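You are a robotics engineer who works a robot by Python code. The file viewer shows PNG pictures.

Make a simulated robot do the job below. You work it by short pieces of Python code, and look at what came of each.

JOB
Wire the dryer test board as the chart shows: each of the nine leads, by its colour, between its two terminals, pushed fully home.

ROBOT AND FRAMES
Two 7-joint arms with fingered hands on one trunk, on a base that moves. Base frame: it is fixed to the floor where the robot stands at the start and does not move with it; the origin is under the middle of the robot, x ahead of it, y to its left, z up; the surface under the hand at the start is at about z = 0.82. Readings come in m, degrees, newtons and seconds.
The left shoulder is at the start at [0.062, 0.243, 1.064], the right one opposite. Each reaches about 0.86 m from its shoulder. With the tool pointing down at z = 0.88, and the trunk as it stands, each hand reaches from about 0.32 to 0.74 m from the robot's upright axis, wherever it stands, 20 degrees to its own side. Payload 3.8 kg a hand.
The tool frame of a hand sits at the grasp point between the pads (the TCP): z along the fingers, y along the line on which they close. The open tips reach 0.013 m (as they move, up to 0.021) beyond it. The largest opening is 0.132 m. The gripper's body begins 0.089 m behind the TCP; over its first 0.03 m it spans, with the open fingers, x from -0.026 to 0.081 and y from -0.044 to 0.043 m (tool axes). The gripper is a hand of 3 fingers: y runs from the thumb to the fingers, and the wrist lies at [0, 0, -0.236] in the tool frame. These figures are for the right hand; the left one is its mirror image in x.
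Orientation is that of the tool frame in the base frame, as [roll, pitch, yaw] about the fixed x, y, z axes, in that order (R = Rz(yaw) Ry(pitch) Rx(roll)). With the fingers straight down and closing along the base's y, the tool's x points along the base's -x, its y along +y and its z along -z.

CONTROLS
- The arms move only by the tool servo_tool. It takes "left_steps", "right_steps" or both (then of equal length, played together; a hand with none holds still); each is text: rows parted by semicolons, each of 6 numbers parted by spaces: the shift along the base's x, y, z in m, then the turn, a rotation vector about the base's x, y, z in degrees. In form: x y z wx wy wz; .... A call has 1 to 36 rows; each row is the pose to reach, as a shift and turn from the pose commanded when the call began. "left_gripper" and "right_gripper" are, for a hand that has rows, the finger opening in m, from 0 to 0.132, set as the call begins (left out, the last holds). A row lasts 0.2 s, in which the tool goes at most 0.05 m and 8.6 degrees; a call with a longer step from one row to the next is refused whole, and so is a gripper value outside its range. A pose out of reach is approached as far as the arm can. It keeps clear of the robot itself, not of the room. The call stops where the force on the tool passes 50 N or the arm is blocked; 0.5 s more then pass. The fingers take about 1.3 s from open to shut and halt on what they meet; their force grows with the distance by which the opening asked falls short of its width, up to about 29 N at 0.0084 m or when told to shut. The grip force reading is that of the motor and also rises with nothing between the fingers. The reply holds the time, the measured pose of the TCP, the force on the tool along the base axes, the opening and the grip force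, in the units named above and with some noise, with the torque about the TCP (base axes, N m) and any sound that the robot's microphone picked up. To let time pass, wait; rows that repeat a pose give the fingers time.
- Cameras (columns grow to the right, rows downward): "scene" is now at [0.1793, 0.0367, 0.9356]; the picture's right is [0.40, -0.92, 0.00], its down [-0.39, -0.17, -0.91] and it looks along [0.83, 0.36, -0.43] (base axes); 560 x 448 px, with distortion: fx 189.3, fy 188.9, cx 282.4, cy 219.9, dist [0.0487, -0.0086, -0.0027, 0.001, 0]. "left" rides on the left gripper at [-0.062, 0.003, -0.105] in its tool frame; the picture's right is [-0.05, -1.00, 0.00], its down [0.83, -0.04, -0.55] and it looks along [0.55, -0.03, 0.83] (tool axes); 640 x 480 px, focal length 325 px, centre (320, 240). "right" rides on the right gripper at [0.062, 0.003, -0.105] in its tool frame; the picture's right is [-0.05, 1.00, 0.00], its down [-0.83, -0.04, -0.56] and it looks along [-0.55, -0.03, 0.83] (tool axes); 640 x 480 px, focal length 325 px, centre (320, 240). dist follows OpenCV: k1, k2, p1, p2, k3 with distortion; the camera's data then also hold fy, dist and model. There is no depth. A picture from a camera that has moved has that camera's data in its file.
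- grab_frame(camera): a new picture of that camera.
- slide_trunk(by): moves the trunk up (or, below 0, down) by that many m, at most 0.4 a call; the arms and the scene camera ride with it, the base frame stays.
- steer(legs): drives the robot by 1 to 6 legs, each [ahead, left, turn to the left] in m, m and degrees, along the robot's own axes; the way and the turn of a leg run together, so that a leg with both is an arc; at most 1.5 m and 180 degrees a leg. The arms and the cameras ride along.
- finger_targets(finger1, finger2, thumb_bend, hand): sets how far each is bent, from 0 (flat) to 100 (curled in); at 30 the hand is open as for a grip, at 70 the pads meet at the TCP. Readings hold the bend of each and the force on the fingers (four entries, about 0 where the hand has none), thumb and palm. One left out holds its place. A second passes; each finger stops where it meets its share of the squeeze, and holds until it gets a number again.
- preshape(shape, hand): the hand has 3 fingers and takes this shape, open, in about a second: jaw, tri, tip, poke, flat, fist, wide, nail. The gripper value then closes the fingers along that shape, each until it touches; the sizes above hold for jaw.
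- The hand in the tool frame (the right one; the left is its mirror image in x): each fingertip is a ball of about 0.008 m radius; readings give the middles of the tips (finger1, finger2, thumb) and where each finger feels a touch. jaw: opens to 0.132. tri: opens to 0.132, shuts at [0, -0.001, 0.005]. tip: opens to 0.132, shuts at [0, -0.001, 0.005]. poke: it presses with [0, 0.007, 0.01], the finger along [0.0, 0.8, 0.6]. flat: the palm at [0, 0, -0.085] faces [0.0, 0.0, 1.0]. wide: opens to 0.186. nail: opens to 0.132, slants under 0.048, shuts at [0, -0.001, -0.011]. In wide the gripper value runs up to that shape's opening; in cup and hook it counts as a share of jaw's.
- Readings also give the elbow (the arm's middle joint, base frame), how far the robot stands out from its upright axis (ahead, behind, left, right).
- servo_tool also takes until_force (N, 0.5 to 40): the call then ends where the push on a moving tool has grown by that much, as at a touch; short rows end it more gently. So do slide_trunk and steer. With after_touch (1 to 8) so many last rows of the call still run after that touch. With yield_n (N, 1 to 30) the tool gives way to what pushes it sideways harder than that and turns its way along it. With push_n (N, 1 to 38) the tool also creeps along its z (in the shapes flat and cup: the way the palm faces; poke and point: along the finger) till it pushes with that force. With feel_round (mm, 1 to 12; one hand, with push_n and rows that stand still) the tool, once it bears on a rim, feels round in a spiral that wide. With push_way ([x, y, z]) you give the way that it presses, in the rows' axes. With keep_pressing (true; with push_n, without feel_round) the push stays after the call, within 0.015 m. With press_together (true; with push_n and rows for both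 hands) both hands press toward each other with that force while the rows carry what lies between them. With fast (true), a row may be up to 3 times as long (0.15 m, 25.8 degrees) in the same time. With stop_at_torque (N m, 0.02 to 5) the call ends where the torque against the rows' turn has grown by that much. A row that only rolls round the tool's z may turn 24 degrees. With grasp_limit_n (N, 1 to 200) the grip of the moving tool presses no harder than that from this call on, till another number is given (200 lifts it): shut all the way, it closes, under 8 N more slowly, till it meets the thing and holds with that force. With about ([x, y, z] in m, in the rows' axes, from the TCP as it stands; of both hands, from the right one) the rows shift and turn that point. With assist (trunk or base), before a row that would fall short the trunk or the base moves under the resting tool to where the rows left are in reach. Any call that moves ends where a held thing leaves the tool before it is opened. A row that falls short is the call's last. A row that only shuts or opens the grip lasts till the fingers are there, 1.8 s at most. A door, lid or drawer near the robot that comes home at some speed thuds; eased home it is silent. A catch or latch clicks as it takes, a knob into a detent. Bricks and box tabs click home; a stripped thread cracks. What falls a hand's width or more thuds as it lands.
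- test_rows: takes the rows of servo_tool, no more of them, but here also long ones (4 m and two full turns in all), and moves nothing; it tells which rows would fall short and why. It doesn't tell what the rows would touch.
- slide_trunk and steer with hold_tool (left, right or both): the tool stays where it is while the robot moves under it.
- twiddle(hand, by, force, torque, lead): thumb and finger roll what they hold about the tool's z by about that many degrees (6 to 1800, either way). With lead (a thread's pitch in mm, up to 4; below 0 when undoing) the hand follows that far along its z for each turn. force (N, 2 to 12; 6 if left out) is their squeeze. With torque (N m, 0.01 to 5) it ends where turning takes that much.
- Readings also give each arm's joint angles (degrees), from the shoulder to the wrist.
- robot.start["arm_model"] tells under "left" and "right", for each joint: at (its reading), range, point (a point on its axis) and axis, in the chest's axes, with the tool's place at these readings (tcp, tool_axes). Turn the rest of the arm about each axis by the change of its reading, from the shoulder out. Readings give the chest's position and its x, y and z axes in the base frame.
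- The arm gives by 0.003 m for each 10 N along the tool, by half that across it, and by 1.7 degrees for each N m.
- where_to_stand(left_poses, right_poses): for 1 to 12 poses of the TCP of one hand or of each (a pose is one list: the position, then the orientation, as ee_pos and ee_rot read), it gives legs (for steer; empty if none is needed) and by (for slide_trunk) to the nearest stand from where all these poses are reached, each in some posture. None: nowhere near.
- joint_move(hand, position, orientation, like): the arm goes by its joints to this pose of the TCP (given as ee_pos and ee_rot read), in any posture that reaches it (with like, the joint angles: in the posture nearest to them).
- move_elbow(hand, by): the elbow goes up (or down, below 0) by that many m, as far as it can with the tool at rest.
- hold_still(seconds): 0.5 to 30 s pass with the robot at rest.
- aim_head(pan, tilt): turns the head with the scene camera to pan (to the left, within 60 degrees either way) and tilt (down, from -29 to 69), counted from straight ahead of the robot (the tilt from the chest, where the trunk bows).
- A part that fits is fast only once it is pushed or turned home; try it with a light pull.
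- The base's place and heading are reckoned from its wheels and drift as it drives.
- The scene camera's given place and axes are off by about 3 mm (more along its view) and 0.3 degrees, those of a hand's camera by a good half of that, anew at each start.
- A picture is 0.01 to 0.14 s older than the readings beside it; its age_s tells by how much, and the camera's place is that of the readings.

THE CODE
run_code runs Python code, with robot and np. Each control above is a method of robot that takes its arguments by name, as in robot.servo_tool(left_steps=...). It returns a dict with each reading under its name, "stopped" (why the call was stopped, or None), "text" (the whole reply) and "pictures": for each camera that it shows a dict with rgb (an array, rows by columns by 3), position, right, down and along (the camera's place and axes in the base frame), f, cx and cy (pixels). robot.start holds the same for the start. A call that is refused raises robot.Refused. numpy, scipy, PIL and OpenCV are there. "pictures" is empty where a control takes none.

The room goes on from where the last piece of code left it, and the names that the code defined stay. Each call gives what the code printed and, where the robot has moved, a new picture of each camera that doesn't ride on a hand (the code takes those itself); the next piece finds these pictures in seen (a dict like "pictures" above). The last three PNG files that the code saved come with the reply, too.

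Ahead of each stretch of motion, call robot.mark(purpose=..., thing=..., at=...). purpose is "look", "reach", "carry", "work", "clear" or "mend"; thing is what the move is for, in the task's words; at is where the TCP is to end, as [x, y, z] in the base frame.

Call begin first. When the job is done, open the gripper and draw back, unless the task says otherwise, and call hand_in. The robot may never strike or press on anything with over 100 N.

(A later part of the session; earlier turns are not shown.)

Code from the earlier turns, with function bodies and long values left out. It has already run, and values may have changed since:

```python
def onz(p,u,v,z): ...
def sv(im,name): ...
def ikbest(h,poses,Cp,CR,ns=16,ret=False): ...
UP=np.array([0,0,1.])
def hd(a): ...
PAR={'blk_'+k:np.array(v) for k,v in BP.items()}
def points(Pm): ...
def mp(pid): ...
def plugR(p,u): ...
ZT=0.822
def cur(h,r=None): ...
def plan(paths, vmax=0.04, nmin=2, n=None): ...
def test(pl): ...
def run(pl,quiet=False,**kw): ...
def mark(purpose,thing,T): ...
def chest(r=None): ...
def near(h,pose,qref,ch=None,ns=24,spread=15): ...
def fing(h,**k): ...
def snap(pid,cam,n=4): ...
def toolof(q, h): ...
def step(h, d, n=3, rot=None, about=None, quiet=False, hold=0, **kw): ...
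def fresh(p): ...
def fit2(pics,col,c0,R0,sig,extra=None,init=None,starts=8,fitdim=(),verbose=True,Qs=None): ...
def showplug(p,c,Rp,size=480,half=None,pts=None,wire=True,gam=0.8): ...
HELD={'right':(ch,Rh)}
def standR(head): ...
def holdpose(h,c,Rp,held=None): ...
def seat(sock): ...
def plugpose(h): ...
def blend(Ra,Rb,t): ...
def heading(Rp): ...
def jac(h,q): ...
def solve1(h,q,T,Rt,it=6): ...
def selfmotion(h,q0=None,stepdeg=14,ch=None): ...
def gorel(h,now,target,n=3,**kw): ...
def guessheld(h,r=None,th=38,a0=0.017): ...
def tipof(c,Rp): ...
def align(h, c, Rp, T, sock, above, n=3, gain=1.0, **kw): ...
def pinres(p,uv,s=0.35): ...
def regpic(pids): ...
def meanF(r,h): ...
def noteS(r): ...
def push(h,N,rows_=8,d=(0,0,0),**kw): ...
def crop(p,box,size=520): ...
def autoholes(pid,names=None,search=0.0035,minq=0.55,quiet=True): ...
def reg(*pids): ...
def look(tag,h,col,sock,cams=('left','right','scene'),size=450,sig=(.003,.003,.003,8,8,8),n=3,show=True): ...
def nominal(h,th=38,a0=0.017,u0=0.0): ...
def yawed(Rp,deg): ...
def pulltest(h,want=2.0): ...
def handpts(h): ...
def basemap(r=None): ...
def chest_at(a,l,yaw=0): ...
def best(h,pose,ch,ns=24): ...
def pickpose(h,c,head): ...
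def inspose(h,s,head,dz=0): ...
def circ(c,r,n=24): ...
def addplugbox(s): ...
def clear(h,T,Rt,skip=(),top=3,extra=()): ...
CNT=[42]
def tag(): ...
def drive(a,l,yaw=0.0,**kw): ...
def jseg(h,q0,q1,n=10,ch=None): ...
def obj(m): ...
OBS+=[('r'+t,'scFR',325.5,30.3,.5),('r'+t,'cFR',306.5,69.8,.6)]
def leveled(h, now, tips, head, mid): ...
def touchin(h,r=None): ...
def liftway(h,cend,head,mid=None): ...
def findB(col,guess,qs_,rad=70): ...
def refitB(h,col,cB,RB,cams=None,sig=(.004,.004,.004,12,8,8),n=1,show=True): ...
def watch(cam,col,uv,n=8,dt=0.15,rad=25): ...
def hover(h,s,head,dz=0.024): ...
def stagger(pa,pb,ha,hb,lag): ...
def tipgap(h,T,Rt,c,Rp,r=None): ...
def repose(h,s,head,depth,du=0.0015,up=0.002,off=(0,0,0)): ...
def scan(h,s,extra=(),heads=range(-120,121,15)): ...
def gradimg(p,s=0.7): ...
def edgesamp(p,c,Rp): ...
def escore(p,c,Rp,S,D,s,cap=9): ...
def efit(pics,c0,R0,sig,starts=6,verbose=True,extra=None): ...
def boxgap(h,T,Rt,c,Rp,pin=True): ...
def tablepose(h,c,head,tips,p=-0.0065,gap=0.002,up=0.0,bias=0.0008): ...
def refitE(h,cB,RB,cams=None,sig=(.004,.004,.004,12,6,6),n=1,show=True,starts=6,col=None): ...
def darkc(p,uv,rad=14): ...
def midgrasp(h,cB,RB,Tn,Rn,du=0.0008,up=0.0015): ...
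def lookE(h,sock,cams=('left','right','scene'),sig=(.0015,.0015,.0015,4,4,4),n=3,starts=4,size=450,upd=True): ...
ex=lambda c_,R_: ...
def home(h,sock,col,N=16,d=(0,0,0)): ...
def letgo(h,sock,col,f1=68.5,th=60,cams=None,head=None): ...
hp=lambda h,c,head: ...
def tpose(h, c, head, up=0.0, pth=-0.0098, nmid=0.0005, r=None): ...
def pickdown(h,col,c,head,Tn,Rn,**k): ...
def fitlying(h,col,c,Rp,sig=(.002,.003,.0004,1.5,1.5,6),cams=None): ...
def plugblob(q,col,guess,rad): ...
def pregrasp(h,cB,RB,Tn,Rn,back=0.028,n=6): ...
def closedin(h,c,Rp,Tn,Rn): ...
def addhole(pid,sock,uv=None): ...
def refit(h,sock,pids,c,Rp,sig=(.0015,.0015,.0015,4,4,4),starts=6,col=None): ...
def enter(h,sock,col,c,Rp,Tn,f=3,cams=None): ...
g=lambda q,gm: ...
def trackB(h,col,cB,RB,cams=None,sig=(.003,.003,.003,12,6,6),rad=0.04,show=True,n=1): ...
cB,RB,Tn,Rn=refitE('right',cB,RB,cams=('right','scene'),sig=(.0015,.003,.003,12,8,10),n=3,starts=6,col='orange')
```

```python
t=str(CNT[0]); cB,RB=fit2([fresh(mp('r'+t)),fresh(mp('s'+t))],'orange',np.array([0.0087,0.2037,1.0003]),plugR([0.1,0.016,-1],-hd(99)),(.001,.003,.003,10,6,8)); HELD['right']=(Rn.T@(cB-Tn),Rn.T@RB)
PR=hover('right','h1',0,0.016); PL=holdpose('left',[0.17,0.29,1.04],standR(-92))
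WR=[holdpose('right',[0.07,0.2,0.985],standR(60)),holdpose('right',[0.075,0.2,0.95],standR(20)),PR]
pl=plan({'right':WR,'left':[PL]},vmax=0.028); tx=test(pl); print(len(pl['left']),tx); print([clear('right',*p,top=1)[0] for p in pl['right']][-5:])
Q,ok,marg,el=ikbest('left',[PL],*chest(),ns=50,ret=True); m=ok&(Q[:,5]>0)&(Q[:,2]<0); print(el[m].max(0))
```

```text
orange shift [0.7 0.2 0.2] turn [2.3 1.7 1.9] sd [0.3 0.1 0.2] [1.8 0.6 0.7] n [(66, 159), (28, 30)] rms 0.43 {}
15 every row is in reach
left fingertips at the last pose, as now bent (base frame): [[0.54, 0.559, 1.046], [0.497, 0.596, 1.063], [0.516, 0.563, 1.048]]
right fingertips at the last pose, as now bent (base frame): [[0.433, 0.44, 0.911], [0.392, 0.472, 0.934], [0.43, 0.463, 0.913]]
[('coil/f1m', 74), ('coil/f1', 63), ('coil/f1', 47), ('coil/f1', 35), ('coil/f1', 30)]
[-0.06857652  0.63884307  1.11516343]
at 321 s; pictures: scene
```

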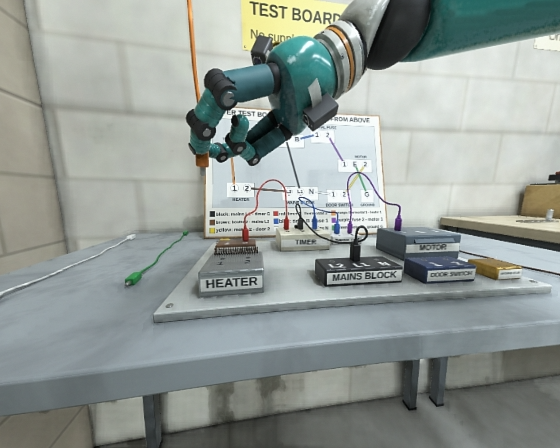

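```python
def hoverlook(h,sock,col,cams,sig=(.002,.002,.002,8,6,6),edge=False):
    t=tag()
    for c_ in cams: snap(c_[0]+t,c_,3)
    reg(*[c_[0]+t for c_ in cams]); pid=h[0]+t
    if not any(o[0]==pid and o[1]==sock for o in OBS):
        try: addhole(pid,sock)
        except Exception as e: print('no hole',e)
    qs_=[fresh(mp(c_[0]+t)) for c_ in cams]; Tn,Rn=toolof(qs_[0],h); X=points(PAR)[sock]; c0,R0=Tn+Rn@HELD[h][0],Rn@HELD[h][1]; print('  prior',((tipof(c0,R0)-X)*1e3).round(1),R0[:,0].round(3))
    if col not in('black','white'):
        c,Rp=fit2(qs_,col,c0,R0,sig,starts=5); print('  colour fit',((tipof(c,Rp)-X)*1e3).round(1),Rp[:,0].round(3)); im=[showplug(q,c,Rp,420,half=56 if i==0 else None,pts=[X]) for i,q in enumerate(qs_)]
    else: c,Rp=c0,R0; im=[]; edge=True
    c2,R2=efit(qs_,c,Rp,np.array(sig)*(0.6 if im else 1),starts=4 if im else 10); print('  edge fit',((tipof(c2,R2)-X)*1e3).round(1),R2[:,0].round(3)); im2=[showplug(q,c2,R2,420,half=56 if i==0 else None,pts=[X]) for i,q in enumerate(qs_)]
    sv(np.vstack([np.hstack(x) for x in(im,im2) if x]),'f.png')
    c,Rp=(c2,R2) if edge else ((c+c2)/2,blend(Rp,R2,0.5)); HELD[h]=(Rn.T@(c-Tn),Rn.T@Rp); print('  use',((tipof(c,Rp)-X)*1e3).round(1),Rp[:,0].round(3),'head',round(heading(Rp)),touchin(h)); return c,Rp,Tn,Rn
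mark('carry','orange lead to heater 1',PR[0]); r=run(pl)
c,Rp,Tn,Rn=hoverlook('right','h1','orange',('right','left','scene'))
```

```text
t 324.1 stopped: None {"left joints allow a turn about the tool's z of": [50.0, -330.0], "right joints allow a turn about the tool's z of": [110.0, -270.0]}
  >> left joints allow a turn about the tool's z of: [50.0, -330.0]
  >> right joints allow a turn about the tool's z of: [110.0, -270.0]
  right map [0.0593 0.199  0.9058] z [ 0.79 -0.01 -0.61] F [-0.4 -0.4  0.2] gap 0.008 grip 16.6 bend [72.0, 100.0, 65.0] ff [16.9, 0.1, 0.1, 0.0, 16.8, 0.0]
     tips [[0.0121, 0.007, 0.002], [-0.0121, -0.0214, -0.0427], [0.0, -0.0134, -0.0005]] q [130.6, 29.1, -93.8, 127.1, -129.0, 100.2, 72.4] {'right_touch': [[0.009, 0.0028, 0.0014], None, [0.003, -0.0082, 0.0]]}
  left map [0.1693 0.2986 1.0407] z [ 0.06 -0.83 -0.56] F [-0.1 -0.1 -1. ] gap 0.0095 grip 7.5 bend [71.0, 100.0, 61.0] ff [7.7, 0.1, 0.0, 0.0, 7.7, 0.1]
     tips [[-0.013, 0.0069, 0.0021], [0.0119, -0.0223, -0.0438], [-0.0003, -0.0124, -0.0062]] q [109.0, 79.8, -69.0, 88.1, -34.2, 63.0, -126.2] {'left_touch': [[-0.0092, 0.0018, 0.0008], None, [-0.0043, -0.0098, -0.0006]]}
   off target mm [-0.6  1.6 -2.5] deg 0.42
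   off target mm [-1.4  1.1  1.3] deg 0.54
r127 holes [('h1', 0.58), ('s1', 0.76)] shift mm [-0.3 -1.5]
l127 no holes
s127 holes [('h2', 0.68), ('h1', 0.59)] shift mm [-1.1 -0.4]
  prior [-0.5  2.9 14. ] [-0.007 -0.002 -1.   ]
orange shift [0.7 1.7 0.9] turn [-2.6  1.2 -3. ] sd [1.2 0.4 0.7] [1.9 1.  0.9] n [(66, 191), (0, 0), (2, 4)] rms 0.48 {}
  colour fit [-1.   2.4 13.4] [ 0.012  0.052 -0.999]
efit shift [-0.5  0.1 -0. ] turn [-2.8 -2.1 -1.4] scores [133, 131, 123, 120] 2nd [-0.2  0.1  0.1  0.1  0.1  0.1]
  edge fit [-1.8  2.7 14. ] [-0.026  0.073 -0.997]
  use [-1.4  2.6 13.7] [-0.007  0.063 -0.998] head 4 [[-7.3, 5.9, 0.4], None, [-8.2, -6.6, -0.2]]
at 324 s; pictures: scene, f.png
```

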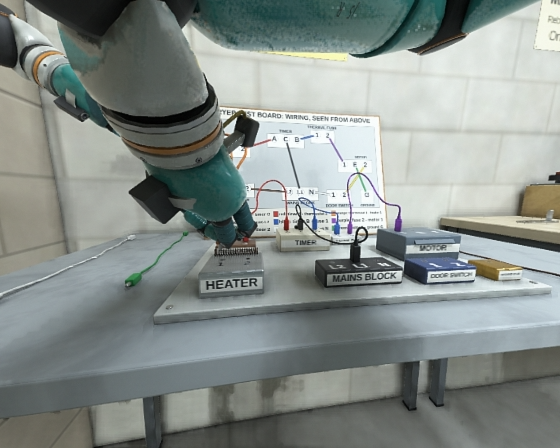

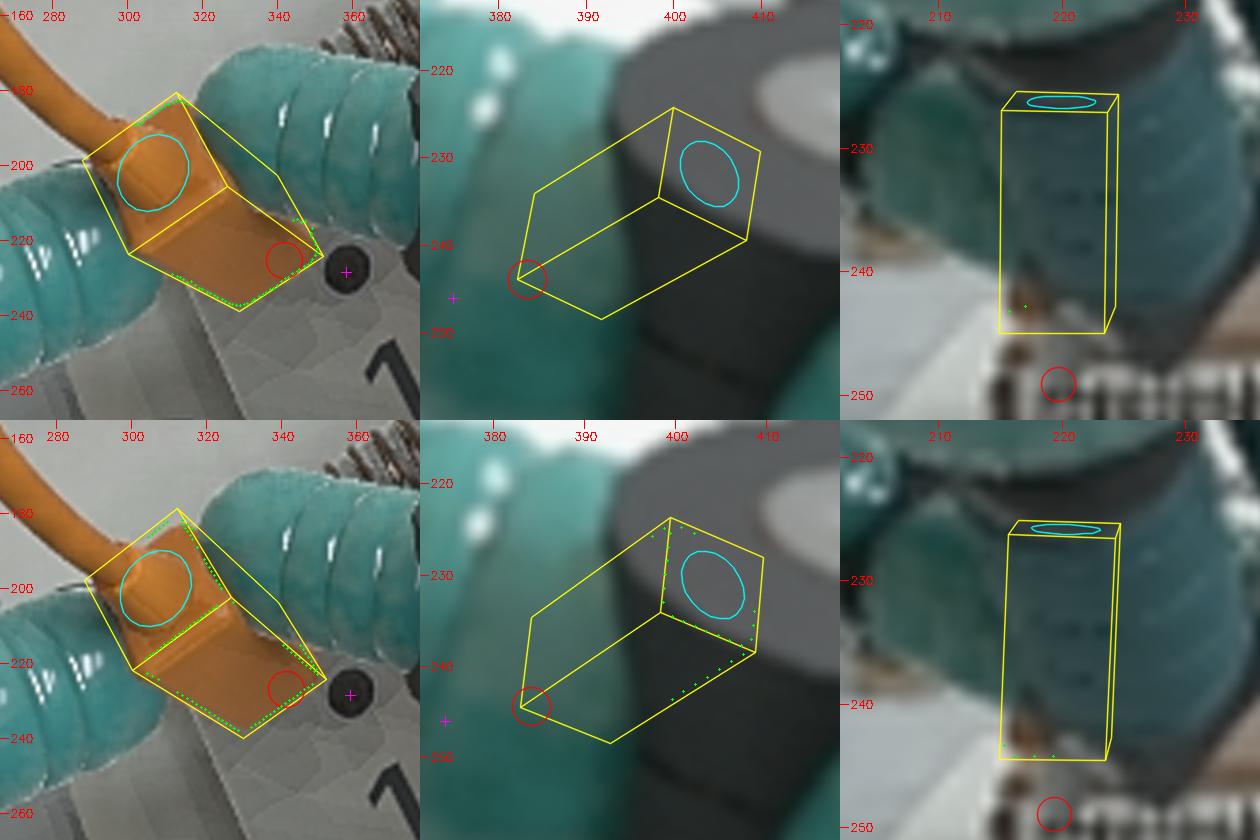

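```python
c,Rp,Tn,Rn=enter('right','h1','orange',c+[0.0002,0,0],Rp,Tn,cams=('right','scene'))
```

```text
align mm [  1.2  -2.6 -10.7] tilt [-3.6 -0.4  0. ]
went down 7.6 stopped in row 7 (ri [ 0.2 -0.3 -0.2] [17.1, 0.0, 0.0, 0.0, 17.0, 0.0] [[0.0121, 0.007, 0.002], [-0.0121, -0.0214, -0.0427], [0.0, -0.0134, -0.0005]]
r128 holes [('s1', 0.71)] shift mm [-1.7 -1.7]
s128 holes [('h2', 0.62)] shift mm [-1.4  0.2]
efit shift [ 0.4  0.2 -0. ] turn [-1.  -1.4  0.8] scores [115, 111, 108, 107] 2nd [ 0.2 -0.3 -0.2 -0.1 -0.  -0.4]
  tip-hole mm [-0.6 -0.7 -4.3] prior [-0.1 -0.1 -3.9] axis [-0.023 -0.014 -1.   ] head 5.2
[[-7.4, 6.3, 0.5], None, [-8.7, -6.2, 0.4]] [('heater/f2m', 10), ('coil/f1', 10), ('board/f2m', 42)]
at 327 s; pictures: scene, f.png
```

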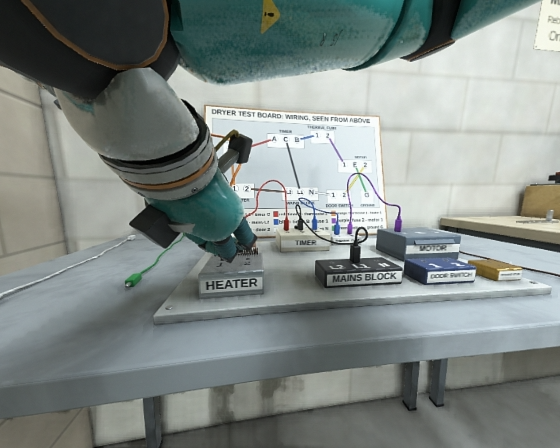

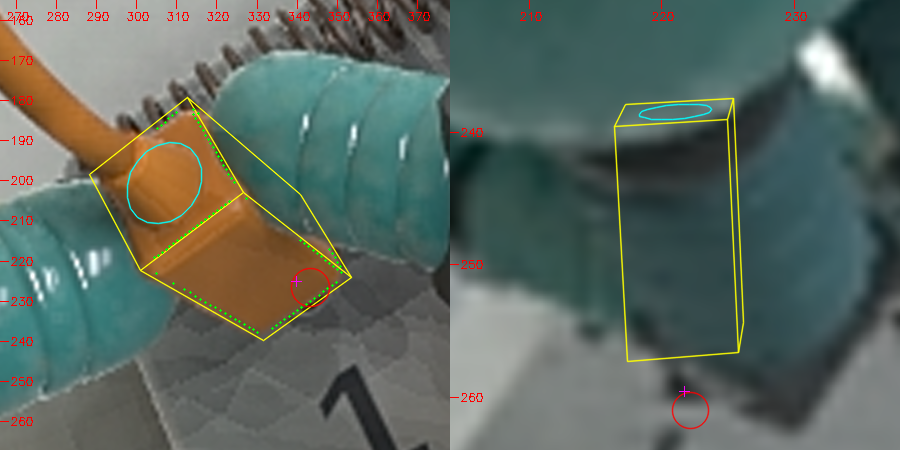

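```python
ok=home('right','h1','orange')
if ok:
    mark('work','light pull on orange plug in heater 1',cur('right')[0]+[0,0,0.006]); ok=pulltest('right'); print(ok)
    if ok: c,Rp=letgo('right','h1','orange',f1=66,th=59,cams=('right',))
```

```text
push 16 down 9.2 z [0.0613 0.1982 0.8788] F [-0.6 -2.2 10.3] [23.4, 0.1, 0.0, 0.0, 21.6, 0.1] [0.0118, 0.0057, 0.001] [-0.0011, -0.014, -0.0015] None ['heard: snap']
[[-8.3, 5.2, 1.3], None, [-9.0, -7.6, 0.3]]
pull [np.float64(10.3), (np.float64(8.5), np.float64(1.8), []), (np.float64(3.3), np.float64(-0.2), []), (np.float64(1.7), np.float64(0.7), []), (np.float64(2.4), np.float64(-3.6), [])] rose 6.1
True
t 333.7 stopped: None {}
  right map [0.0614 0.1995 0.8878] z [ 0.79 -0.05 -0.61] F [0.  0.4 0.4] gap 0.0233 grip 0.0 bend [65.0, 100.0, 60.0] ff [0.1, 0.0, 0.1, 0.0, 0.0, 0.1]
     tips [[0.0114, 0.0157, 0.0051], [-0.0121, -0.0214, -0.0427], [0.0002, -0.0195, -0.0009]] q [129.9, 26.4, -96.7, 124.8, -129.9, 100.8, 71.6] {}
r129 holes [('s1', 0.72)] shift mm [ 0.3 -0.9]
efit shift [-0.2  0.7 -0.4] turn [-4.5  0.6 -1.9] scores [143, 143, 141, 96, 81, 81, 79, 71] 2nd [ 0.7 -0.1 -0.3  0.  -0.1  0. ]
tip-hole [ 0.6  0.1 -9.7] head 9 [[-8.4, 17.1, 2.6], [-34.2, -34.8, 31.8], [-16.8, -18.7, -4.7]]
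at 334 s; pictures: scene, c.png
```

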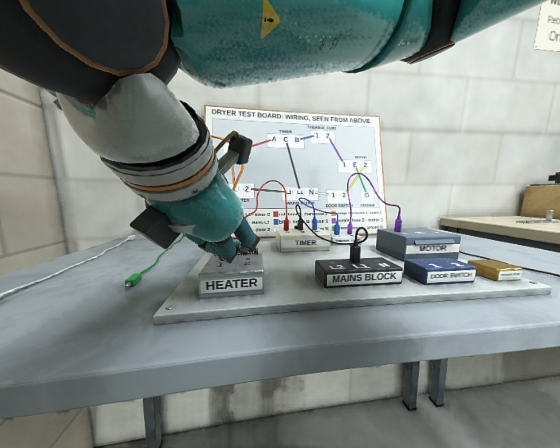

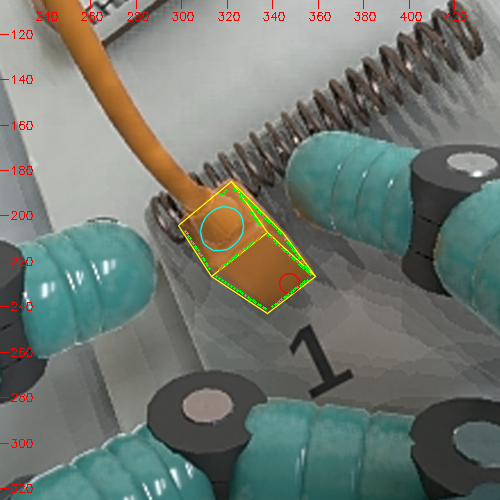

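```python
TR,RR=cur('right')
WR=[(TR+[-0.012,0.001,0.004],RR),(TR+[-0.028,0.001,0.025],RR),hp('right',[0.035,0.185,0.965],35),hp('right',[0.04,0.14,1.01],70),hp('right',[0.06,0.095,1.015],70)]
pR=plan({'right':WR},vmax=0.035)['right']
for hl in(-105,-90,-75): print(hl,clear('left',*holdpose('left',seat('s1'),standR(hl)),top=3),best('left',holdpose('left',seat('s1'),standR(hl)),chest()))
PL=hover('left','s1',-92,0.016); pL=plan({'left':[(PL[0]+[-0.003,0.02,0.05],PL[1]),PL]},vmax=0.025)['left']
pl=stagger(pR,pL,'right','left',6); tx=test(pl); print(len(pR),len(pL),tx); print([clear('right',*p,top=1)[0] for p in pR][:5]); print([round(float(np.linalg.norm(a[0]-b[0])),2) for a,b in zip(pl['left'],pl['right'])])
if tx.startswith('every'):
    mark('carry','orange lead to thermostat 1',PL[0]); r=run(pl)
    c,Rp,Tn,Rn=hoverlook('left','s1','orange',('left','right','scene'),sig=(.003,.003,.003,12,12,8)); t=str(CNT[0])
    sv(np.hstack([np.asarray(mp('r'+t)['rgb']).astype(np.uint8),np.asarray(mp('l'+t)['rgb']).astype(np.uint8)]),'a.png')
```

```text
-105 [('thermo/th', 9), ('plug_s2/f1', 22), ('wire_s2/f1', 27)] (35, [84, 44, -36, 66, -67, 80, -135], 0.97)
-90 [('thermo/th', 9), ('plug_s2/f1', 25), ('wire_s2/f1', 29)] (52, [77, 52, -37, 84, -72, 63, -117], 0.96)
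-75 [('thermo/th', 9), ('plug_s2/th', 24), ('wire_s2/th', 28)] (45, [76, 60, -44, 98, -83, 45, -93], 0.98)
14 10 right hand would fall short: row 7, 8, 9, 10, 11, 12, 13, 14, 15, 16 (row 7: joint 1, 4 at its end (1 is at the shoulder); short by 0.003 m and 2.0 degrees; another posture of the arm reaches the last pose; with assist the robot looks for a place from which the rows are in reach)
left fingertips at the last pose, as now bent (base frame): [[0.578, 0.479, 0.903], [0.535, 0.516, 0.921], [0.554, 0.483, 0.905]]
right fingertips at the last pose, as now bent (base frame): [[0.458, 0.34, 1.016], [0.4, 0.32, 1.04], [0.422, 0.353, 1.023]]
[('plug_h1/f1', -1), ('wire_h1/f1', 16), ('wire_h1/f1', 27), ('wire_h1/f1', 35), ('wire_h1/f1', 42)]
[0.22, 0.21, 0.2, 0.2, 0.2, 0.2, 0.19, 0.19, 0.19, 0.18, 0.19, 0.2, 0.21, 0.22, 0.22, 0.22]
at 334 s; pictures: scene
```

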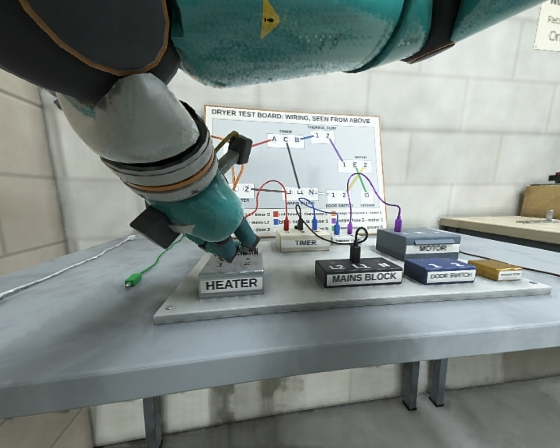

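```python
WR=[(TR+[-0.012,0.001,0.004],RR),hp('right',[0.043,0.195,0.91],22),hp('right',[0.047,0.182,0.935],58),hp('right',[0.052,0.15,0.98],80),hp('right',[0.06,0.095,1.015],76)]
pR=plan({'right':WR},vmax=0.035)['right']
pl=stagger(pR,pL,'right','left',6); tx=test(pl); print(len(pR),len(pL),tx); print([clear('right',*p,top=1)[0] for p in pR][:10])
if tx.startswith('every'):
    mark('carry','orange lead to thermostat 1',PL[0]); r=run(pl)
    c,Rp,Tn,Rn=hoverlook('left','s1','orange',('left','right','scene'),sig=(.003,.003,.003,12,12,8)); t=str(CNT[0])
    sv(np.hstack([np.asarray(mp('r'+t)['rgb']).astype(np.uint8),np.asarray(mp('l'+t)['rgb']).astype(np.uint8)]),'a.png')
```

```text
15 10 right hand would fall short: row 13, 14, 15, 16 (row 13: joint 1, 3 at its end (1 is at the shoulder); short by 0.019 m and 1.0 degrees; another posture of the arm reaches the last pose; with assist the robot looks for a place from which the rows are in reach)
left fingertips at the last pose, as now bent (base frame): [[0.578, 0.479, 0.903], [0.535, 0.516, 0.921], [0.554, 0.483, 0.905]]
right fingertips at the last pose, as now bent (base frame): [[0.458, 0.342, 1.016], [0.403, 0.316, 1.04], [0.422, 0.352, 1.023]]
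[('plug_h1/f1', -1), ('wire_h1/f1', 9), ('wire_h1/f1', 12), ('wire_h1/f1', 13), ('wire_h1/f1', 13), ('wire_h1/f1', 14), ('wire_h1/f1', 16), ('wire_h1/f1', 20), ('wire_h1/f1', 27), ('wire_h1/f1', 37)]
at 334 s; pictures: scene
```

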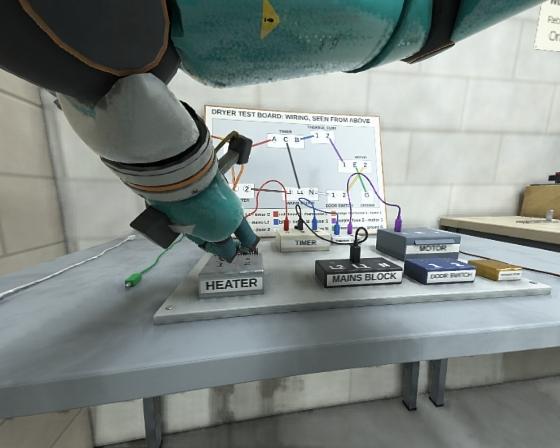

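```python
base=[(TR+[-0.012,0.001,0.004],RR),hp('right',[0.043,0.195,0.91],22)]
V={'a':base+[hp('right',[0.047,0.182,0.935],58),hp('right',[0.052,0.15,0.97],75)],
'b':base+[hp('right',[0.047,0.18,0.945],45),hp('right',[0.07,0.13,0.99],55),hp('right',[0.085,0.08,1.01],62)],
'c':base+[hp('right',[0.047,0.18,0.935],50),hp('right',[0.06,0.13,0.975],62),hp('right',[0.06,0.10,0.99],66)],
'd':[(TR+[-0.012,0.001,0.004],RR),hp('right',[0.043,0.19,0.93],10),hp('right',[0.06,0.16,0.98],25),hp('right',[0.09,0.11,1.01],45),hp('right',[0.085,0.08,1.015],62)]}
for k,W_ in V.items(): print(k,test(plan({'right':W_},vmax=0.035)).split('\n')[0])
```

```text
a every row is in reach
b every row is in reach
c every row is in reach
d every row is in reach
at 334 s; pictures: scene
```

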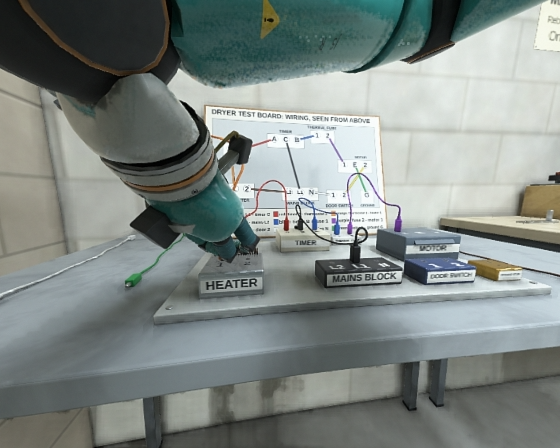

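```python
pR=plan({'right':V['b']},vmax=0.035)['right']
pl=stagger(pR,pL,'right','left',5); tx=test(pl); print(len(pR),len(pL),tx)
if tx.startswith('every'):
    mark('carry','orange lead to thermostat 1',PL[0]); r=run(pl)
    c,Rp,Tn,Rn=hoverlook('left','s1','orange',('left','right','scene'),sig=(.003,.003,.003,12,12,8)); t=str(CNT[0])
    sv(np.hstack([np.asarray(mp('r'+t)['rgb']).astype(np.uint8),np.asarray(mp('l'+t)['rgb']).astype(np.uint8)]),'a.png')
```

```text
12 10 every row is in reach
left fingertips at the last pose, as now bent (base frame): [[0.578, 0.479, 0.903], [0.535, 0.516, 0.921], [0.554, 0.483, 0.905]]
right fingertips at the last pose, as now bent (base frame): [[0.483, 0.325, 1.011], [0.423, 0.313, 1.035], [0.45, 0.343, 1.018]]
t 337.3 stopped: None {"left joints allow a turn about the tool's z of": [50.0, -350.0], "right joints allow a turn about the tool's z of": [200.0, -140.0]}
  >> left joints allow a turn about the tool's z of: [50.0, -350.0]
  >> right joints allow a turn about the tool's z of: [200.0, -140.0]
  right map [0.0831 0.0726 1.0119] z [ 0.5   0.62 -0.61] F [-0.2  0.   0.3] gap 0.0218 grip 0.2 bend [66.0, 100.0, 60.0] ff [0.0, 0.1, 0.0, 0.0, 0.1, 0.0]
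     tips [[0.0122, 0.0144, 0.0043], [-0.0121, -0.0214, -0.0427], [0.0002, -0.0195, -0.0009]] q [170.8, 84.7, -139.8, 135.1, -103.1, 16.0, -24.8] {}
  left map [0.2008 0.2159 0.8987] z [ 0.05 -0.83 -0.56] F [ 0.1 -0.6 -0.3] gap 0.0095 grip 7.3 bend [71.0, 100.0, 61.0] ff [7.8, 0.0, 0.0, 0.1, 7.7, 0.1]
     tips [[-0.013, 0.0069, 0.0021], [0.0119, -0.0223, -0.0438], [-0.0003, -0.0124, -0.0062]] q [99.1, 63.5, -72.3, 83.3, -41.2, 49.1, -131.3] {'left_touch': [[-0.0097, 0.0023, 0.0004], None, [-0.0041, -0.0092, -0.0009]]}
   off target mm [-0.1 -3.   0.7] deg 0.19
   off target mm [-0.2  0.3  1.5] deg 0.3
l130 holes [('N', 0.75), ('L2', 0.85)] shift mm [-0.8 -1.9]
r130 holes [('h2', 0.78), ('s1', 0.85)] shift mm [ 0.1 -1.6]
s130 holes [('G', 0.57), ('h2', 0.66)] shift mm [-1.2 -0.6]
hole [289.8 232.6] pred [294.9 235.8] area/expected 2.78
  prior [-3.3 -0.1 16.4] [-0.004 -0.    -1.   ]
orange shift [1.5 0.3 0.4] turn [ 5.6 -2.7  2.8] sd [0.6 0.2 0.4] [1.2 0.9 0.4] n [(99, 201), (24, 127), (25, 97)] rms 1.01 {}
  colour fit [-4.6  1.5 14.9] [-0.05   0.051 -0.997]
efit shift [-3.1 -1.3  1.8] turn [-1.2 -0.5  5. ] scores [194, 193, 164, 164] 2nd [ 0.2  0.2  0.9  0.5  1.8 -0.4]
  edge fit [-4.8  3.3 18.2] [-0.134  0.07  -0.988]
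  use [-4.7  2.4 16.6] [-0.092  0.061 -0.994] head -97 [[-6.0, -5.7, 3.2], None, [-5.3, 7.1, 2.1]]
at 337 s; pictures: scene, f.png, a.png
```

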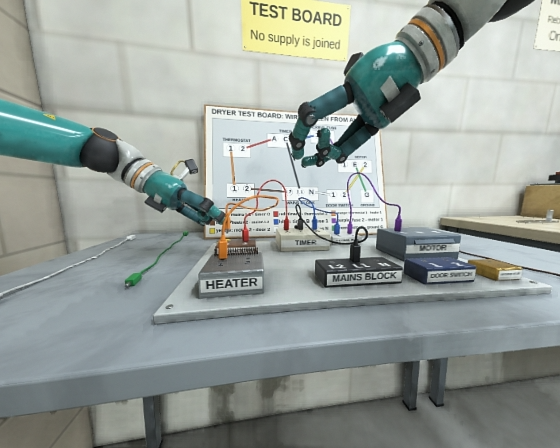

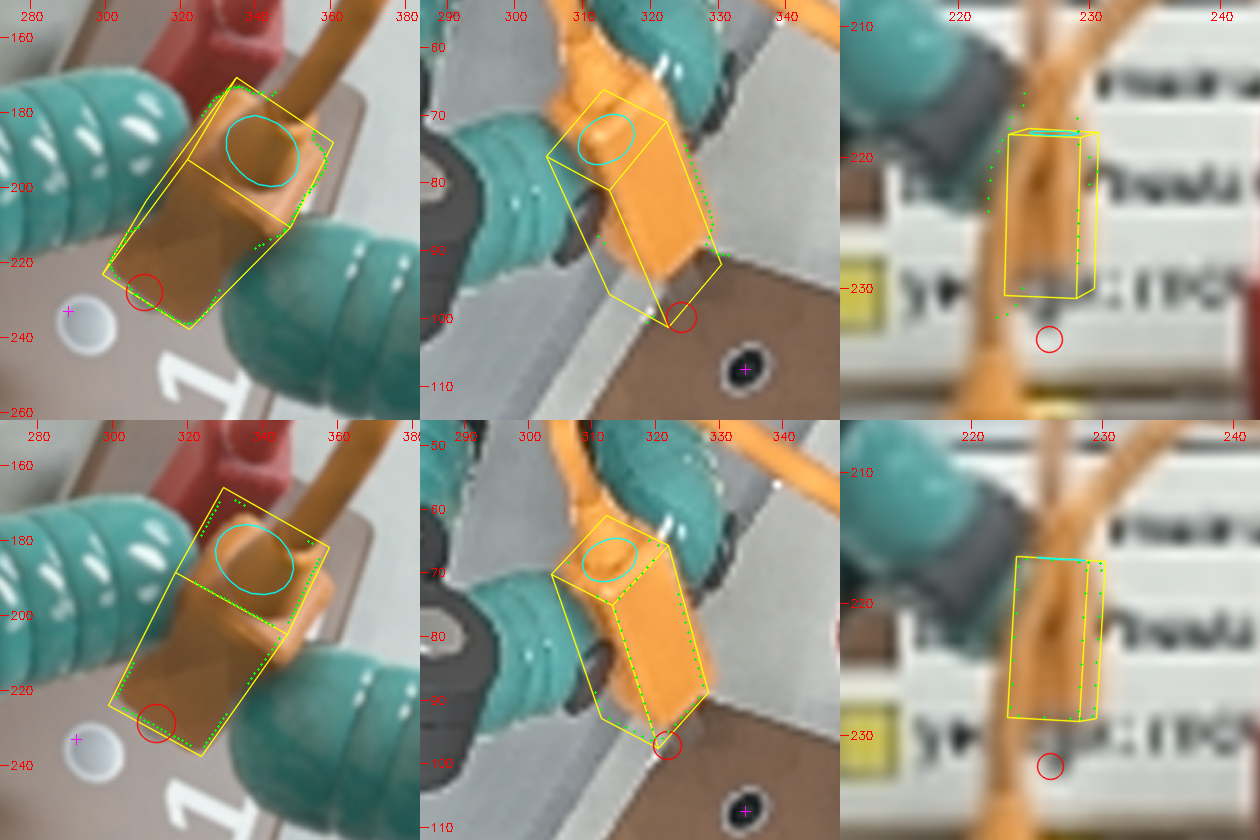

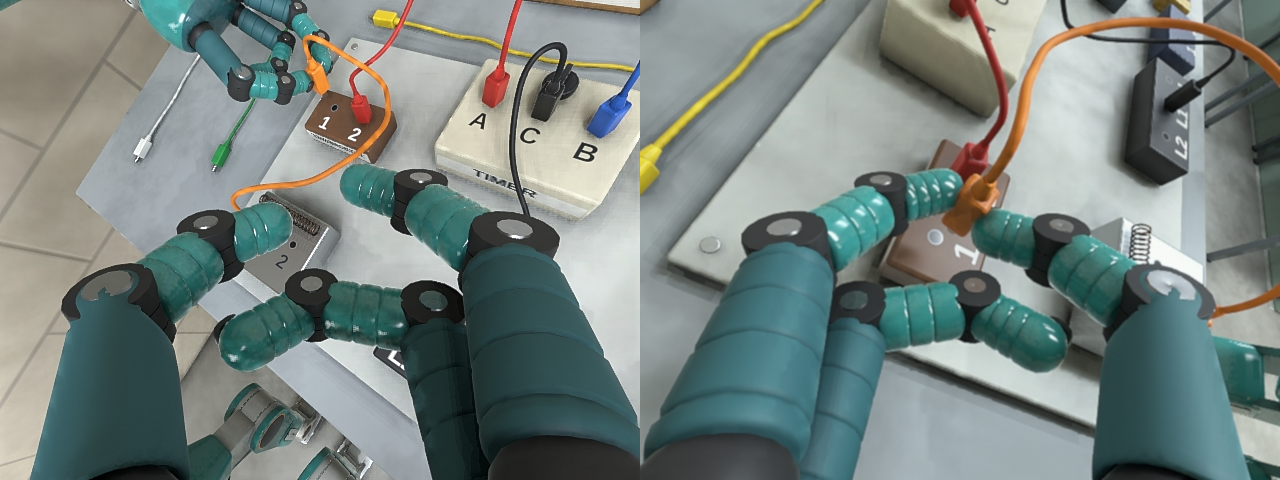

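```python
addhole('l'+t,'s1',uv=(295.0,236.7))
ql,qr,qs=[fresh(mp(k+t)) for k in 'lrs']; Tn,Rn=toolof(ql,'left'); X=points(PAR)['s1']
cg=Tn+Rn@np.array([-0.0028,-0.0012,0.0035]); Rg=standR(-93)
c,Rp=efit([ql,qr],cg,Rg,(.002,.002,.002,6,6,6),starts=12); print(((tipof(c,Rp)-X)*1e3).round(1),Rp[:,0].round(3),heading(Rp)); HELD['left']=(Rn.T@(c-Tn),Rn.T@Rp); print(touchin('left'))
sv(np.hstack([showplug(q,c,Rp,450,half=56 if i==0 else None,pts=[X]) for i,q in enumerate([ql,qr,qs])]),'f.png')
```

```text
efit shift [-1.4  0.6 -0.5] turn [9.9 1.8 4.3] scores [198, 198, 197, 196, 195, 193, 193, 176, 176, 175, 174, 157] 2nd [ 0.3 -0.1 -0.2  0.2  0.   0.5]
[-1.8  1.8 18.6] [-0.079 -0.02  -0.997] -102.84078204741253
[[-4.8, -6.0, 2.0], None, [-4.3, 6.6, -0.4]]
at 337 s; pictures: f.png
```

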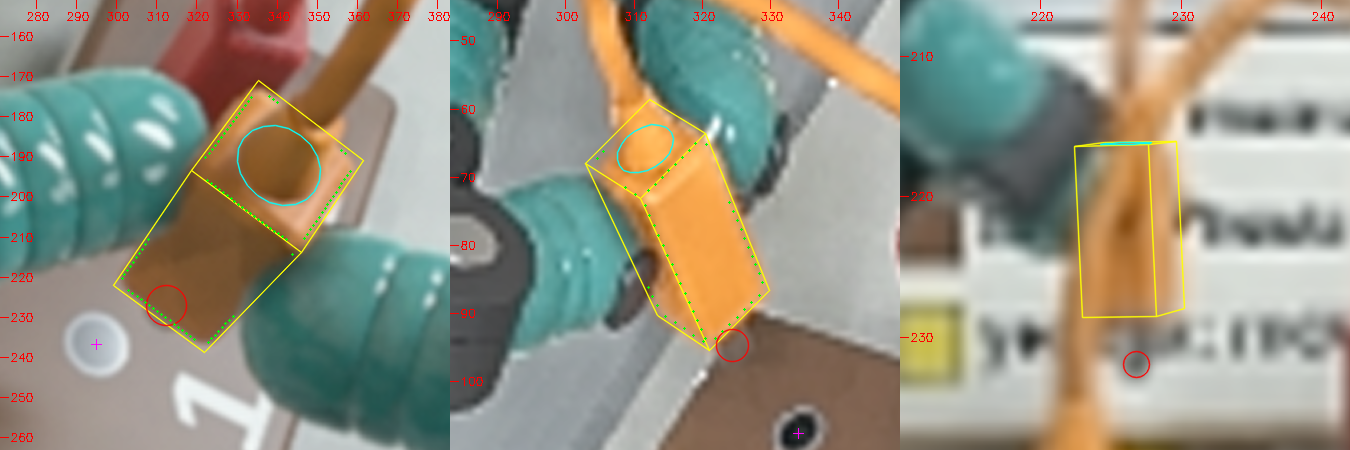

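```python
c,Rp,Tn,Rn=enter('left','s1','orange',c,Rp,Tn,f=2.5)
```

```text
align mm [  1.8  -1.8 -15.6] tilt [ 1.1 -4.5  0. ]
went down 5.9 stopped in row 6 (le [ 0.5 -0.3 -0.4] [8.3, 0.1, 0.1, 0.0, 7.8, 0.0] [[-0.013, 0.0069, 0.0021], [0.0119, -0.0223, -0.0438], [-0.0003, -0.0124, -0.0062]]
l131 holes [('N', 0.85), ('L2', 0.89), ('h2', 0.57)] shift mm [ 0.5 -0.6]
r131 holes [('h2', 0.78)] shift mm [ 0.1 -1.7]
efit shift [-0.3 -0.3 -0.1] turn [0.1 1.7 2.1] scores [199, 199, 195, 195] 2nd [-0. -0. -0. -0.  0.  0.]
  tip-hole mm [-0.6  0.3 -2. ] prior [ 0.1  0.9 -2.3] axis [-0.048 -0.018 -0.999] head -102.9
[[-3.9, -6.4, 2.4], None, [-4.1, 5.5, 0.9]] [('thermo/th', 6), ('plug_s2/f1', 23), ('wire_s2/f1', 27)]
at 340 s; pictures: scene, f.png
```

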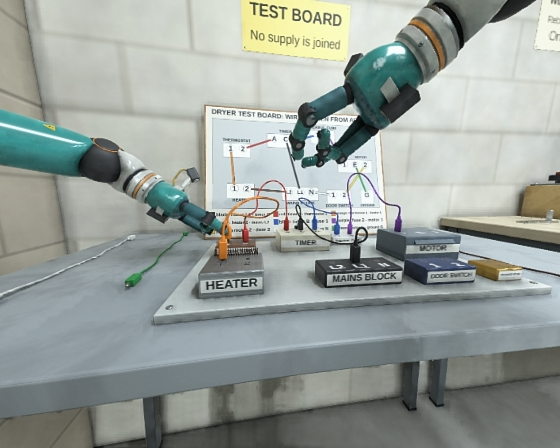

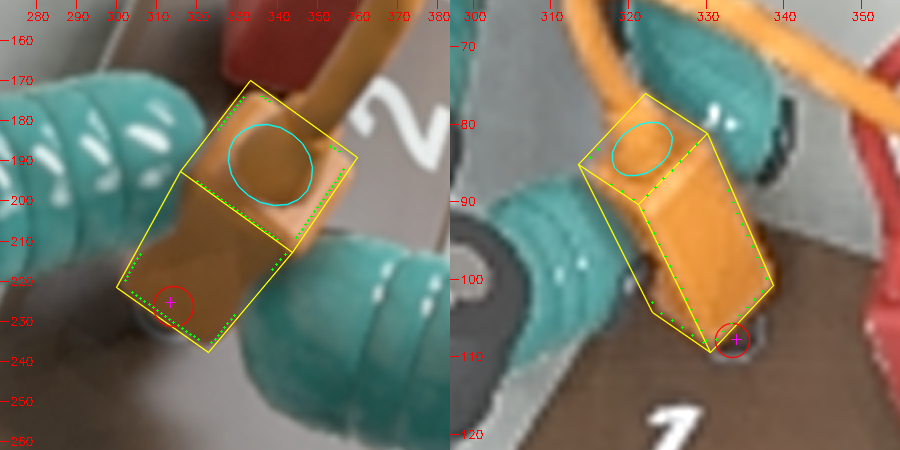

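```python
HELD['left']=(Rn.T@(c-Tn),Rn.T@Rp)
mark('work','press orange plug home in thermostat 1',cur('left')[0]+[0,0,-0.008])
r=push('left',9,5,d=(-0.0005,0,0)); print(touchin('left'))
r=fing('left',finger1=83,thumb_bend=64)
c,Rp,Tn,Rn=lookE('left','s1',cams=('left','right'),sig=(.002,.002,.002,6,6,6),starts=6,n=1); print(touchin('left'),clear('left',Tn,Rn))
```

```text
push 9 down 2.7 z [0.2011 0.2131 0.8737] F [0.3 0.9 6. ] [9.2, 0.1, 0.1, 0.0, 9.3, 0.0] [-0.013, 0.0069, 0.0021] [-0.0003, -0.0124, -0.0062] None []
[[-3.1, -5.4, 2.2], None, [-3.4, 6.8, -0.8]]
t 342.2 stopped: None {}
  left map [0.1992 0.2122 0.8738] z [ 0.09 -0.81 -0.57] F [-2.4  2.   7.2] gap 0.0084 grip 14.3 bend [72.0, 100.0, 66.0] ff [13.2, 0.1, 0.0, 0.1, 14.9, 0.1]
     tips [[-0.0122, 0.0071, 0.0004], [0.0119, -0.0223, -0.0438], [-0.0001, -0.014, 0.0007]] q [97.5, 63.7, -74.2, 85.8, -43.3, 43.6, -134.7] {'left_touch': [[-0.0096, 0.002, 0.0013], None, [-0.0014, -0.0079, 0.001]]}
l132 holes [('N', 0.82), ('L2', 0.87), ('h2', 0.56)] shift mm [ 0. -1.]
r132 holes [('h2', 0.8)] shift mm [ 1. -2.]
efit shift [-0.4 -1.3 -1.1] turn [-17.   -5.4  -5.3] scores [186, 181, 178, 176, 164, 142] 2nd [-0.1 -0.3  0.2  1.2  0.1  1.1]
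  tip-hole mm [ 0.3  0.3 -5.2] prior [-2.9 -0.3 -5.7] axis [ 0.052  0.064 -0.997] head -86.0
[[-3.2, -5.1, 1.2], None, [-0.3, 7.2, 3.3]] [('thermo/th', 11), ('plug_s2/f1', 22), ('wire_s2/f1', 26)]
at 342 s; pictures: scene, f.png
```

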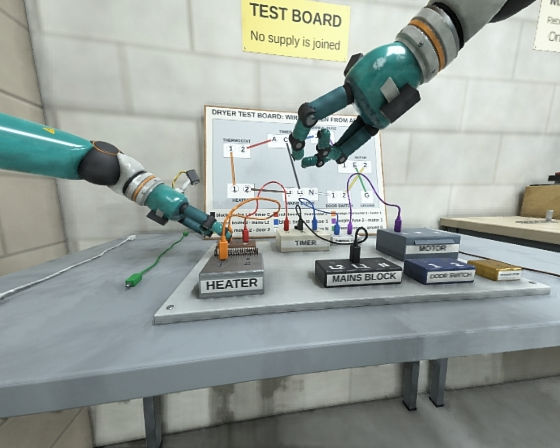

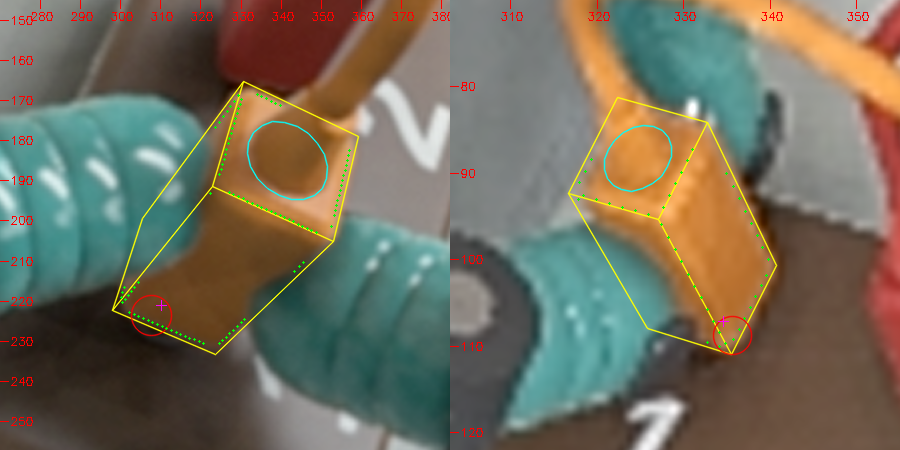

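```python
ok=home('left','s1','orange',d=(0.001,0.0005,0))
if ok:
    mark('work','light pull on orange plug in thermostat 1',cur('left')[0]+[0,0,0.006]); ok=pulltest('left'); print(ok)
    if ok: c,Rp=letgo('left','s1','orange',f1=66,th=60,cams=('left','right'))
```

```text
push 16 down 6.9 z [0.2024 0.2158 0.8669] F [-2.7  2.7 12.4] [14.1, 0.0, 0.1, 0.0, 16.2, 0.0] [-0.0123, 0.0044, 0.0008] [-0.0004, -0.0159, 0.0015] None ['heard: snap']
[[-3.8, -3.3, 1.3], None, [-1.9, 8.4, 3.3]]
pull [np.float64(12.4), (np.float64(10.0), np.float64(2.7), []), (np.float64(4.0), np.float64(-2.9), [])] rose 2.4
True
t 347.3 stopped: None {}
  left map [0.2028 0.2136 0.8701] z [ 0.09 -0.81 -0.58] F [-1.2  0.  -0.2] gap 0.0215 grip 0.0 bend [65.0, 100.0, 61.0] ff [0.0, 0.0, 0.0, 0.0, 0.0, 0.1]
     tips [[-0.0122, 0.0159, 0.0048], [0.0119, -0.0223, -0.0438], [-0.0004, -0.0174, -0.001]] q [97.2, 63.3, -74.0, 85.4, -44.0, 43.6, -134.6] {}
l133 holes [('N', 0.8), ('L2', 0.88), ('h2', 0.57)] shift mm [-0.5 -0.6]
r133 holes [('h2', 0.78)] shift mm [ 0.4 -1.2]
efit shift [-0.7 -0.8  0.3] turn [ 1.3 -1.9  0.3] scores [270, 270, 270, 269, 269, 268, 268, 266] 2nd [ 0.  0. -0. -0.  0. -0.]
tip-hole [ 0.6  1.1 -9.3] head -87 [[-0.7, -20.3, -0.8], [-18.6, 26.8, 42.4], [-3.5, 15.3, 1.8]]
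at 347 s; pictures: scene, c.png
```

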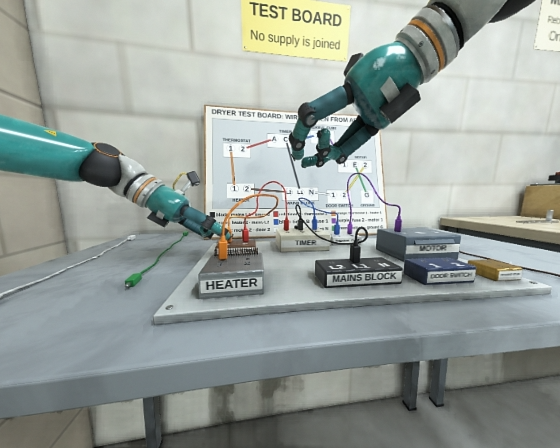

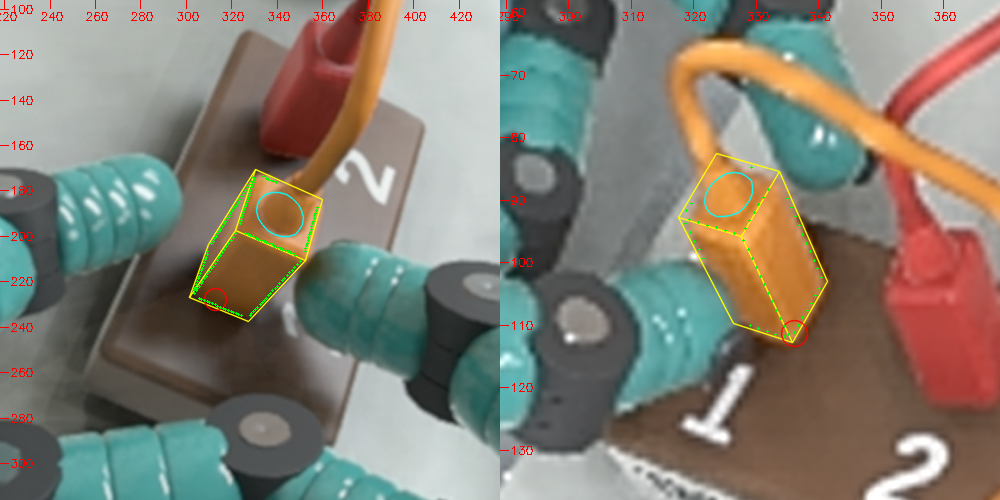

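```python
t=str(CNT[0]); qr=fresh(mp('r'+t)); snap('s'+t,'scene',3); qs,=reg('s'+t)
cg,Rg=fit2([qr,qs],'green',onz(qr,219,153,ZT+0.0053),plugR(hd(180),UP),(.005,.005,.0004,1,1,10)); hg=np.degrees(np.arctan2(Rg[1,0],Rg[0,0])); print(cg,hg)
cw,Rw=efit([qr],onz(qr,143,148,ZT+0.0053),plugR(hd(180),UP),(.004,.004,.0004,1,1,8)); print('white',cw,np.degrees(np.arctan2(Rw[1,0],Rw[0,0])))
sv(np.hstack([showplug(qr,cg,Rg,400,half=25),showplug(qs,cg,Rg,400,half=20),showplug(qr,cw,Rw,400,half=25)]),'c.png')
TL,RL=cur('left'); K=tpose('left',cg,hg,up=0.018,pth=-0.008)
WL=[(TL+[0.001,0.010,0.006],RL),(TL+[0.0,0.04,0.03],RL),(np.array([0.18,0.31,0.94]),blend(RL,K[1],0.35)),(np.array([0.13,0.345,0.93]),blend(RL,K[1],0.9)),(K[0]+[0.003,0,0.035],K[1]),K]
pl=plan({'left':WL},vmax=0.035); print(len(pl['left']),test(plan({'left':WL+[tpose('left',cg,hg,up=-0.002)]},vmax=0.035))); print([clear('left',*p,top=1)[0] for p in pl['left']])
waitR=hp('right',np.array([0.06,0.27,1.01])+hd(-35)*0.045-hd(64)*0.10,64)
o=near('right',waitR,[115,74,-68,140,-116,52,-9]); print(o, waitR[0])
print(test(plan({'right':[waitR]})))
```

```text
s133 holes [('h2', 0.62)] shift mm [-1.   0.4]
green shift [ 1.3  4.6 -0.3] turn [-0.   0.1  6.6] sd [0.4 0.5 0.4] [1.  0.9 1.8] n [(59, 95), (31, 59)] rms 0.48 {}
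[0.10950624 0.33853296 0.82702397] -173.43875470855008
efit shift [ 0.6 -1.1 -0.1] turn [-0.6 -0.1  6.8] scores [78, 66, 66, 66, 66, 65] 2nd [ 0.2  0.2  0.  -0.   0.  -0.8]
white [0.06474874 0.47621755 0.82724154] -173.1524993392672
22 every row is in reach
left fingertips at the last pose, as now bent (base frame): [[0.461, 0.613, 0.828], [0.495, 0.571, 0.866], [0.475, 0.58, 0.827]]
[('plug_s1/th', 0), ('plug_s1/th', 19), ('wire_s1/f1', 45), ('wire_s1/f1', 61), ('wire_s1/f1', 71), ('wire_s1/th', 77), ('wire_s1/th', 83), ('wire_s1/th', 88), ('wire_s1/th', 93), ('wire_s1/thm', 97), ('wire_s1/thm', 99), ('wire_s1/thm', 101), ('wire_s1/thm', 102), ('table/f1', 103), ('table/f1', 101), ('table/f1', 99), ('table/f1', 97), ('table/f1', 95), ('table/f1', 82), ('table/f1', 53), ('table/f1', 29), ('table/f1', 18)]
(4, array([ 113.4,   76.5,  -65.8,  139.2, -110.9,   49.8,  -16. ]), array([-0.093, -0.298,  1.148])) [0.05137769 0.14984476 1.01121493]
every row is in reach
right fingertips at the last pose, as now bent (base frame): [[0.443, 0.398, 1.012], [0.384, 0.383, 1.035], [0.41, 0.415, 1.018]]
at 347 s; pictures: scene, c.png
```

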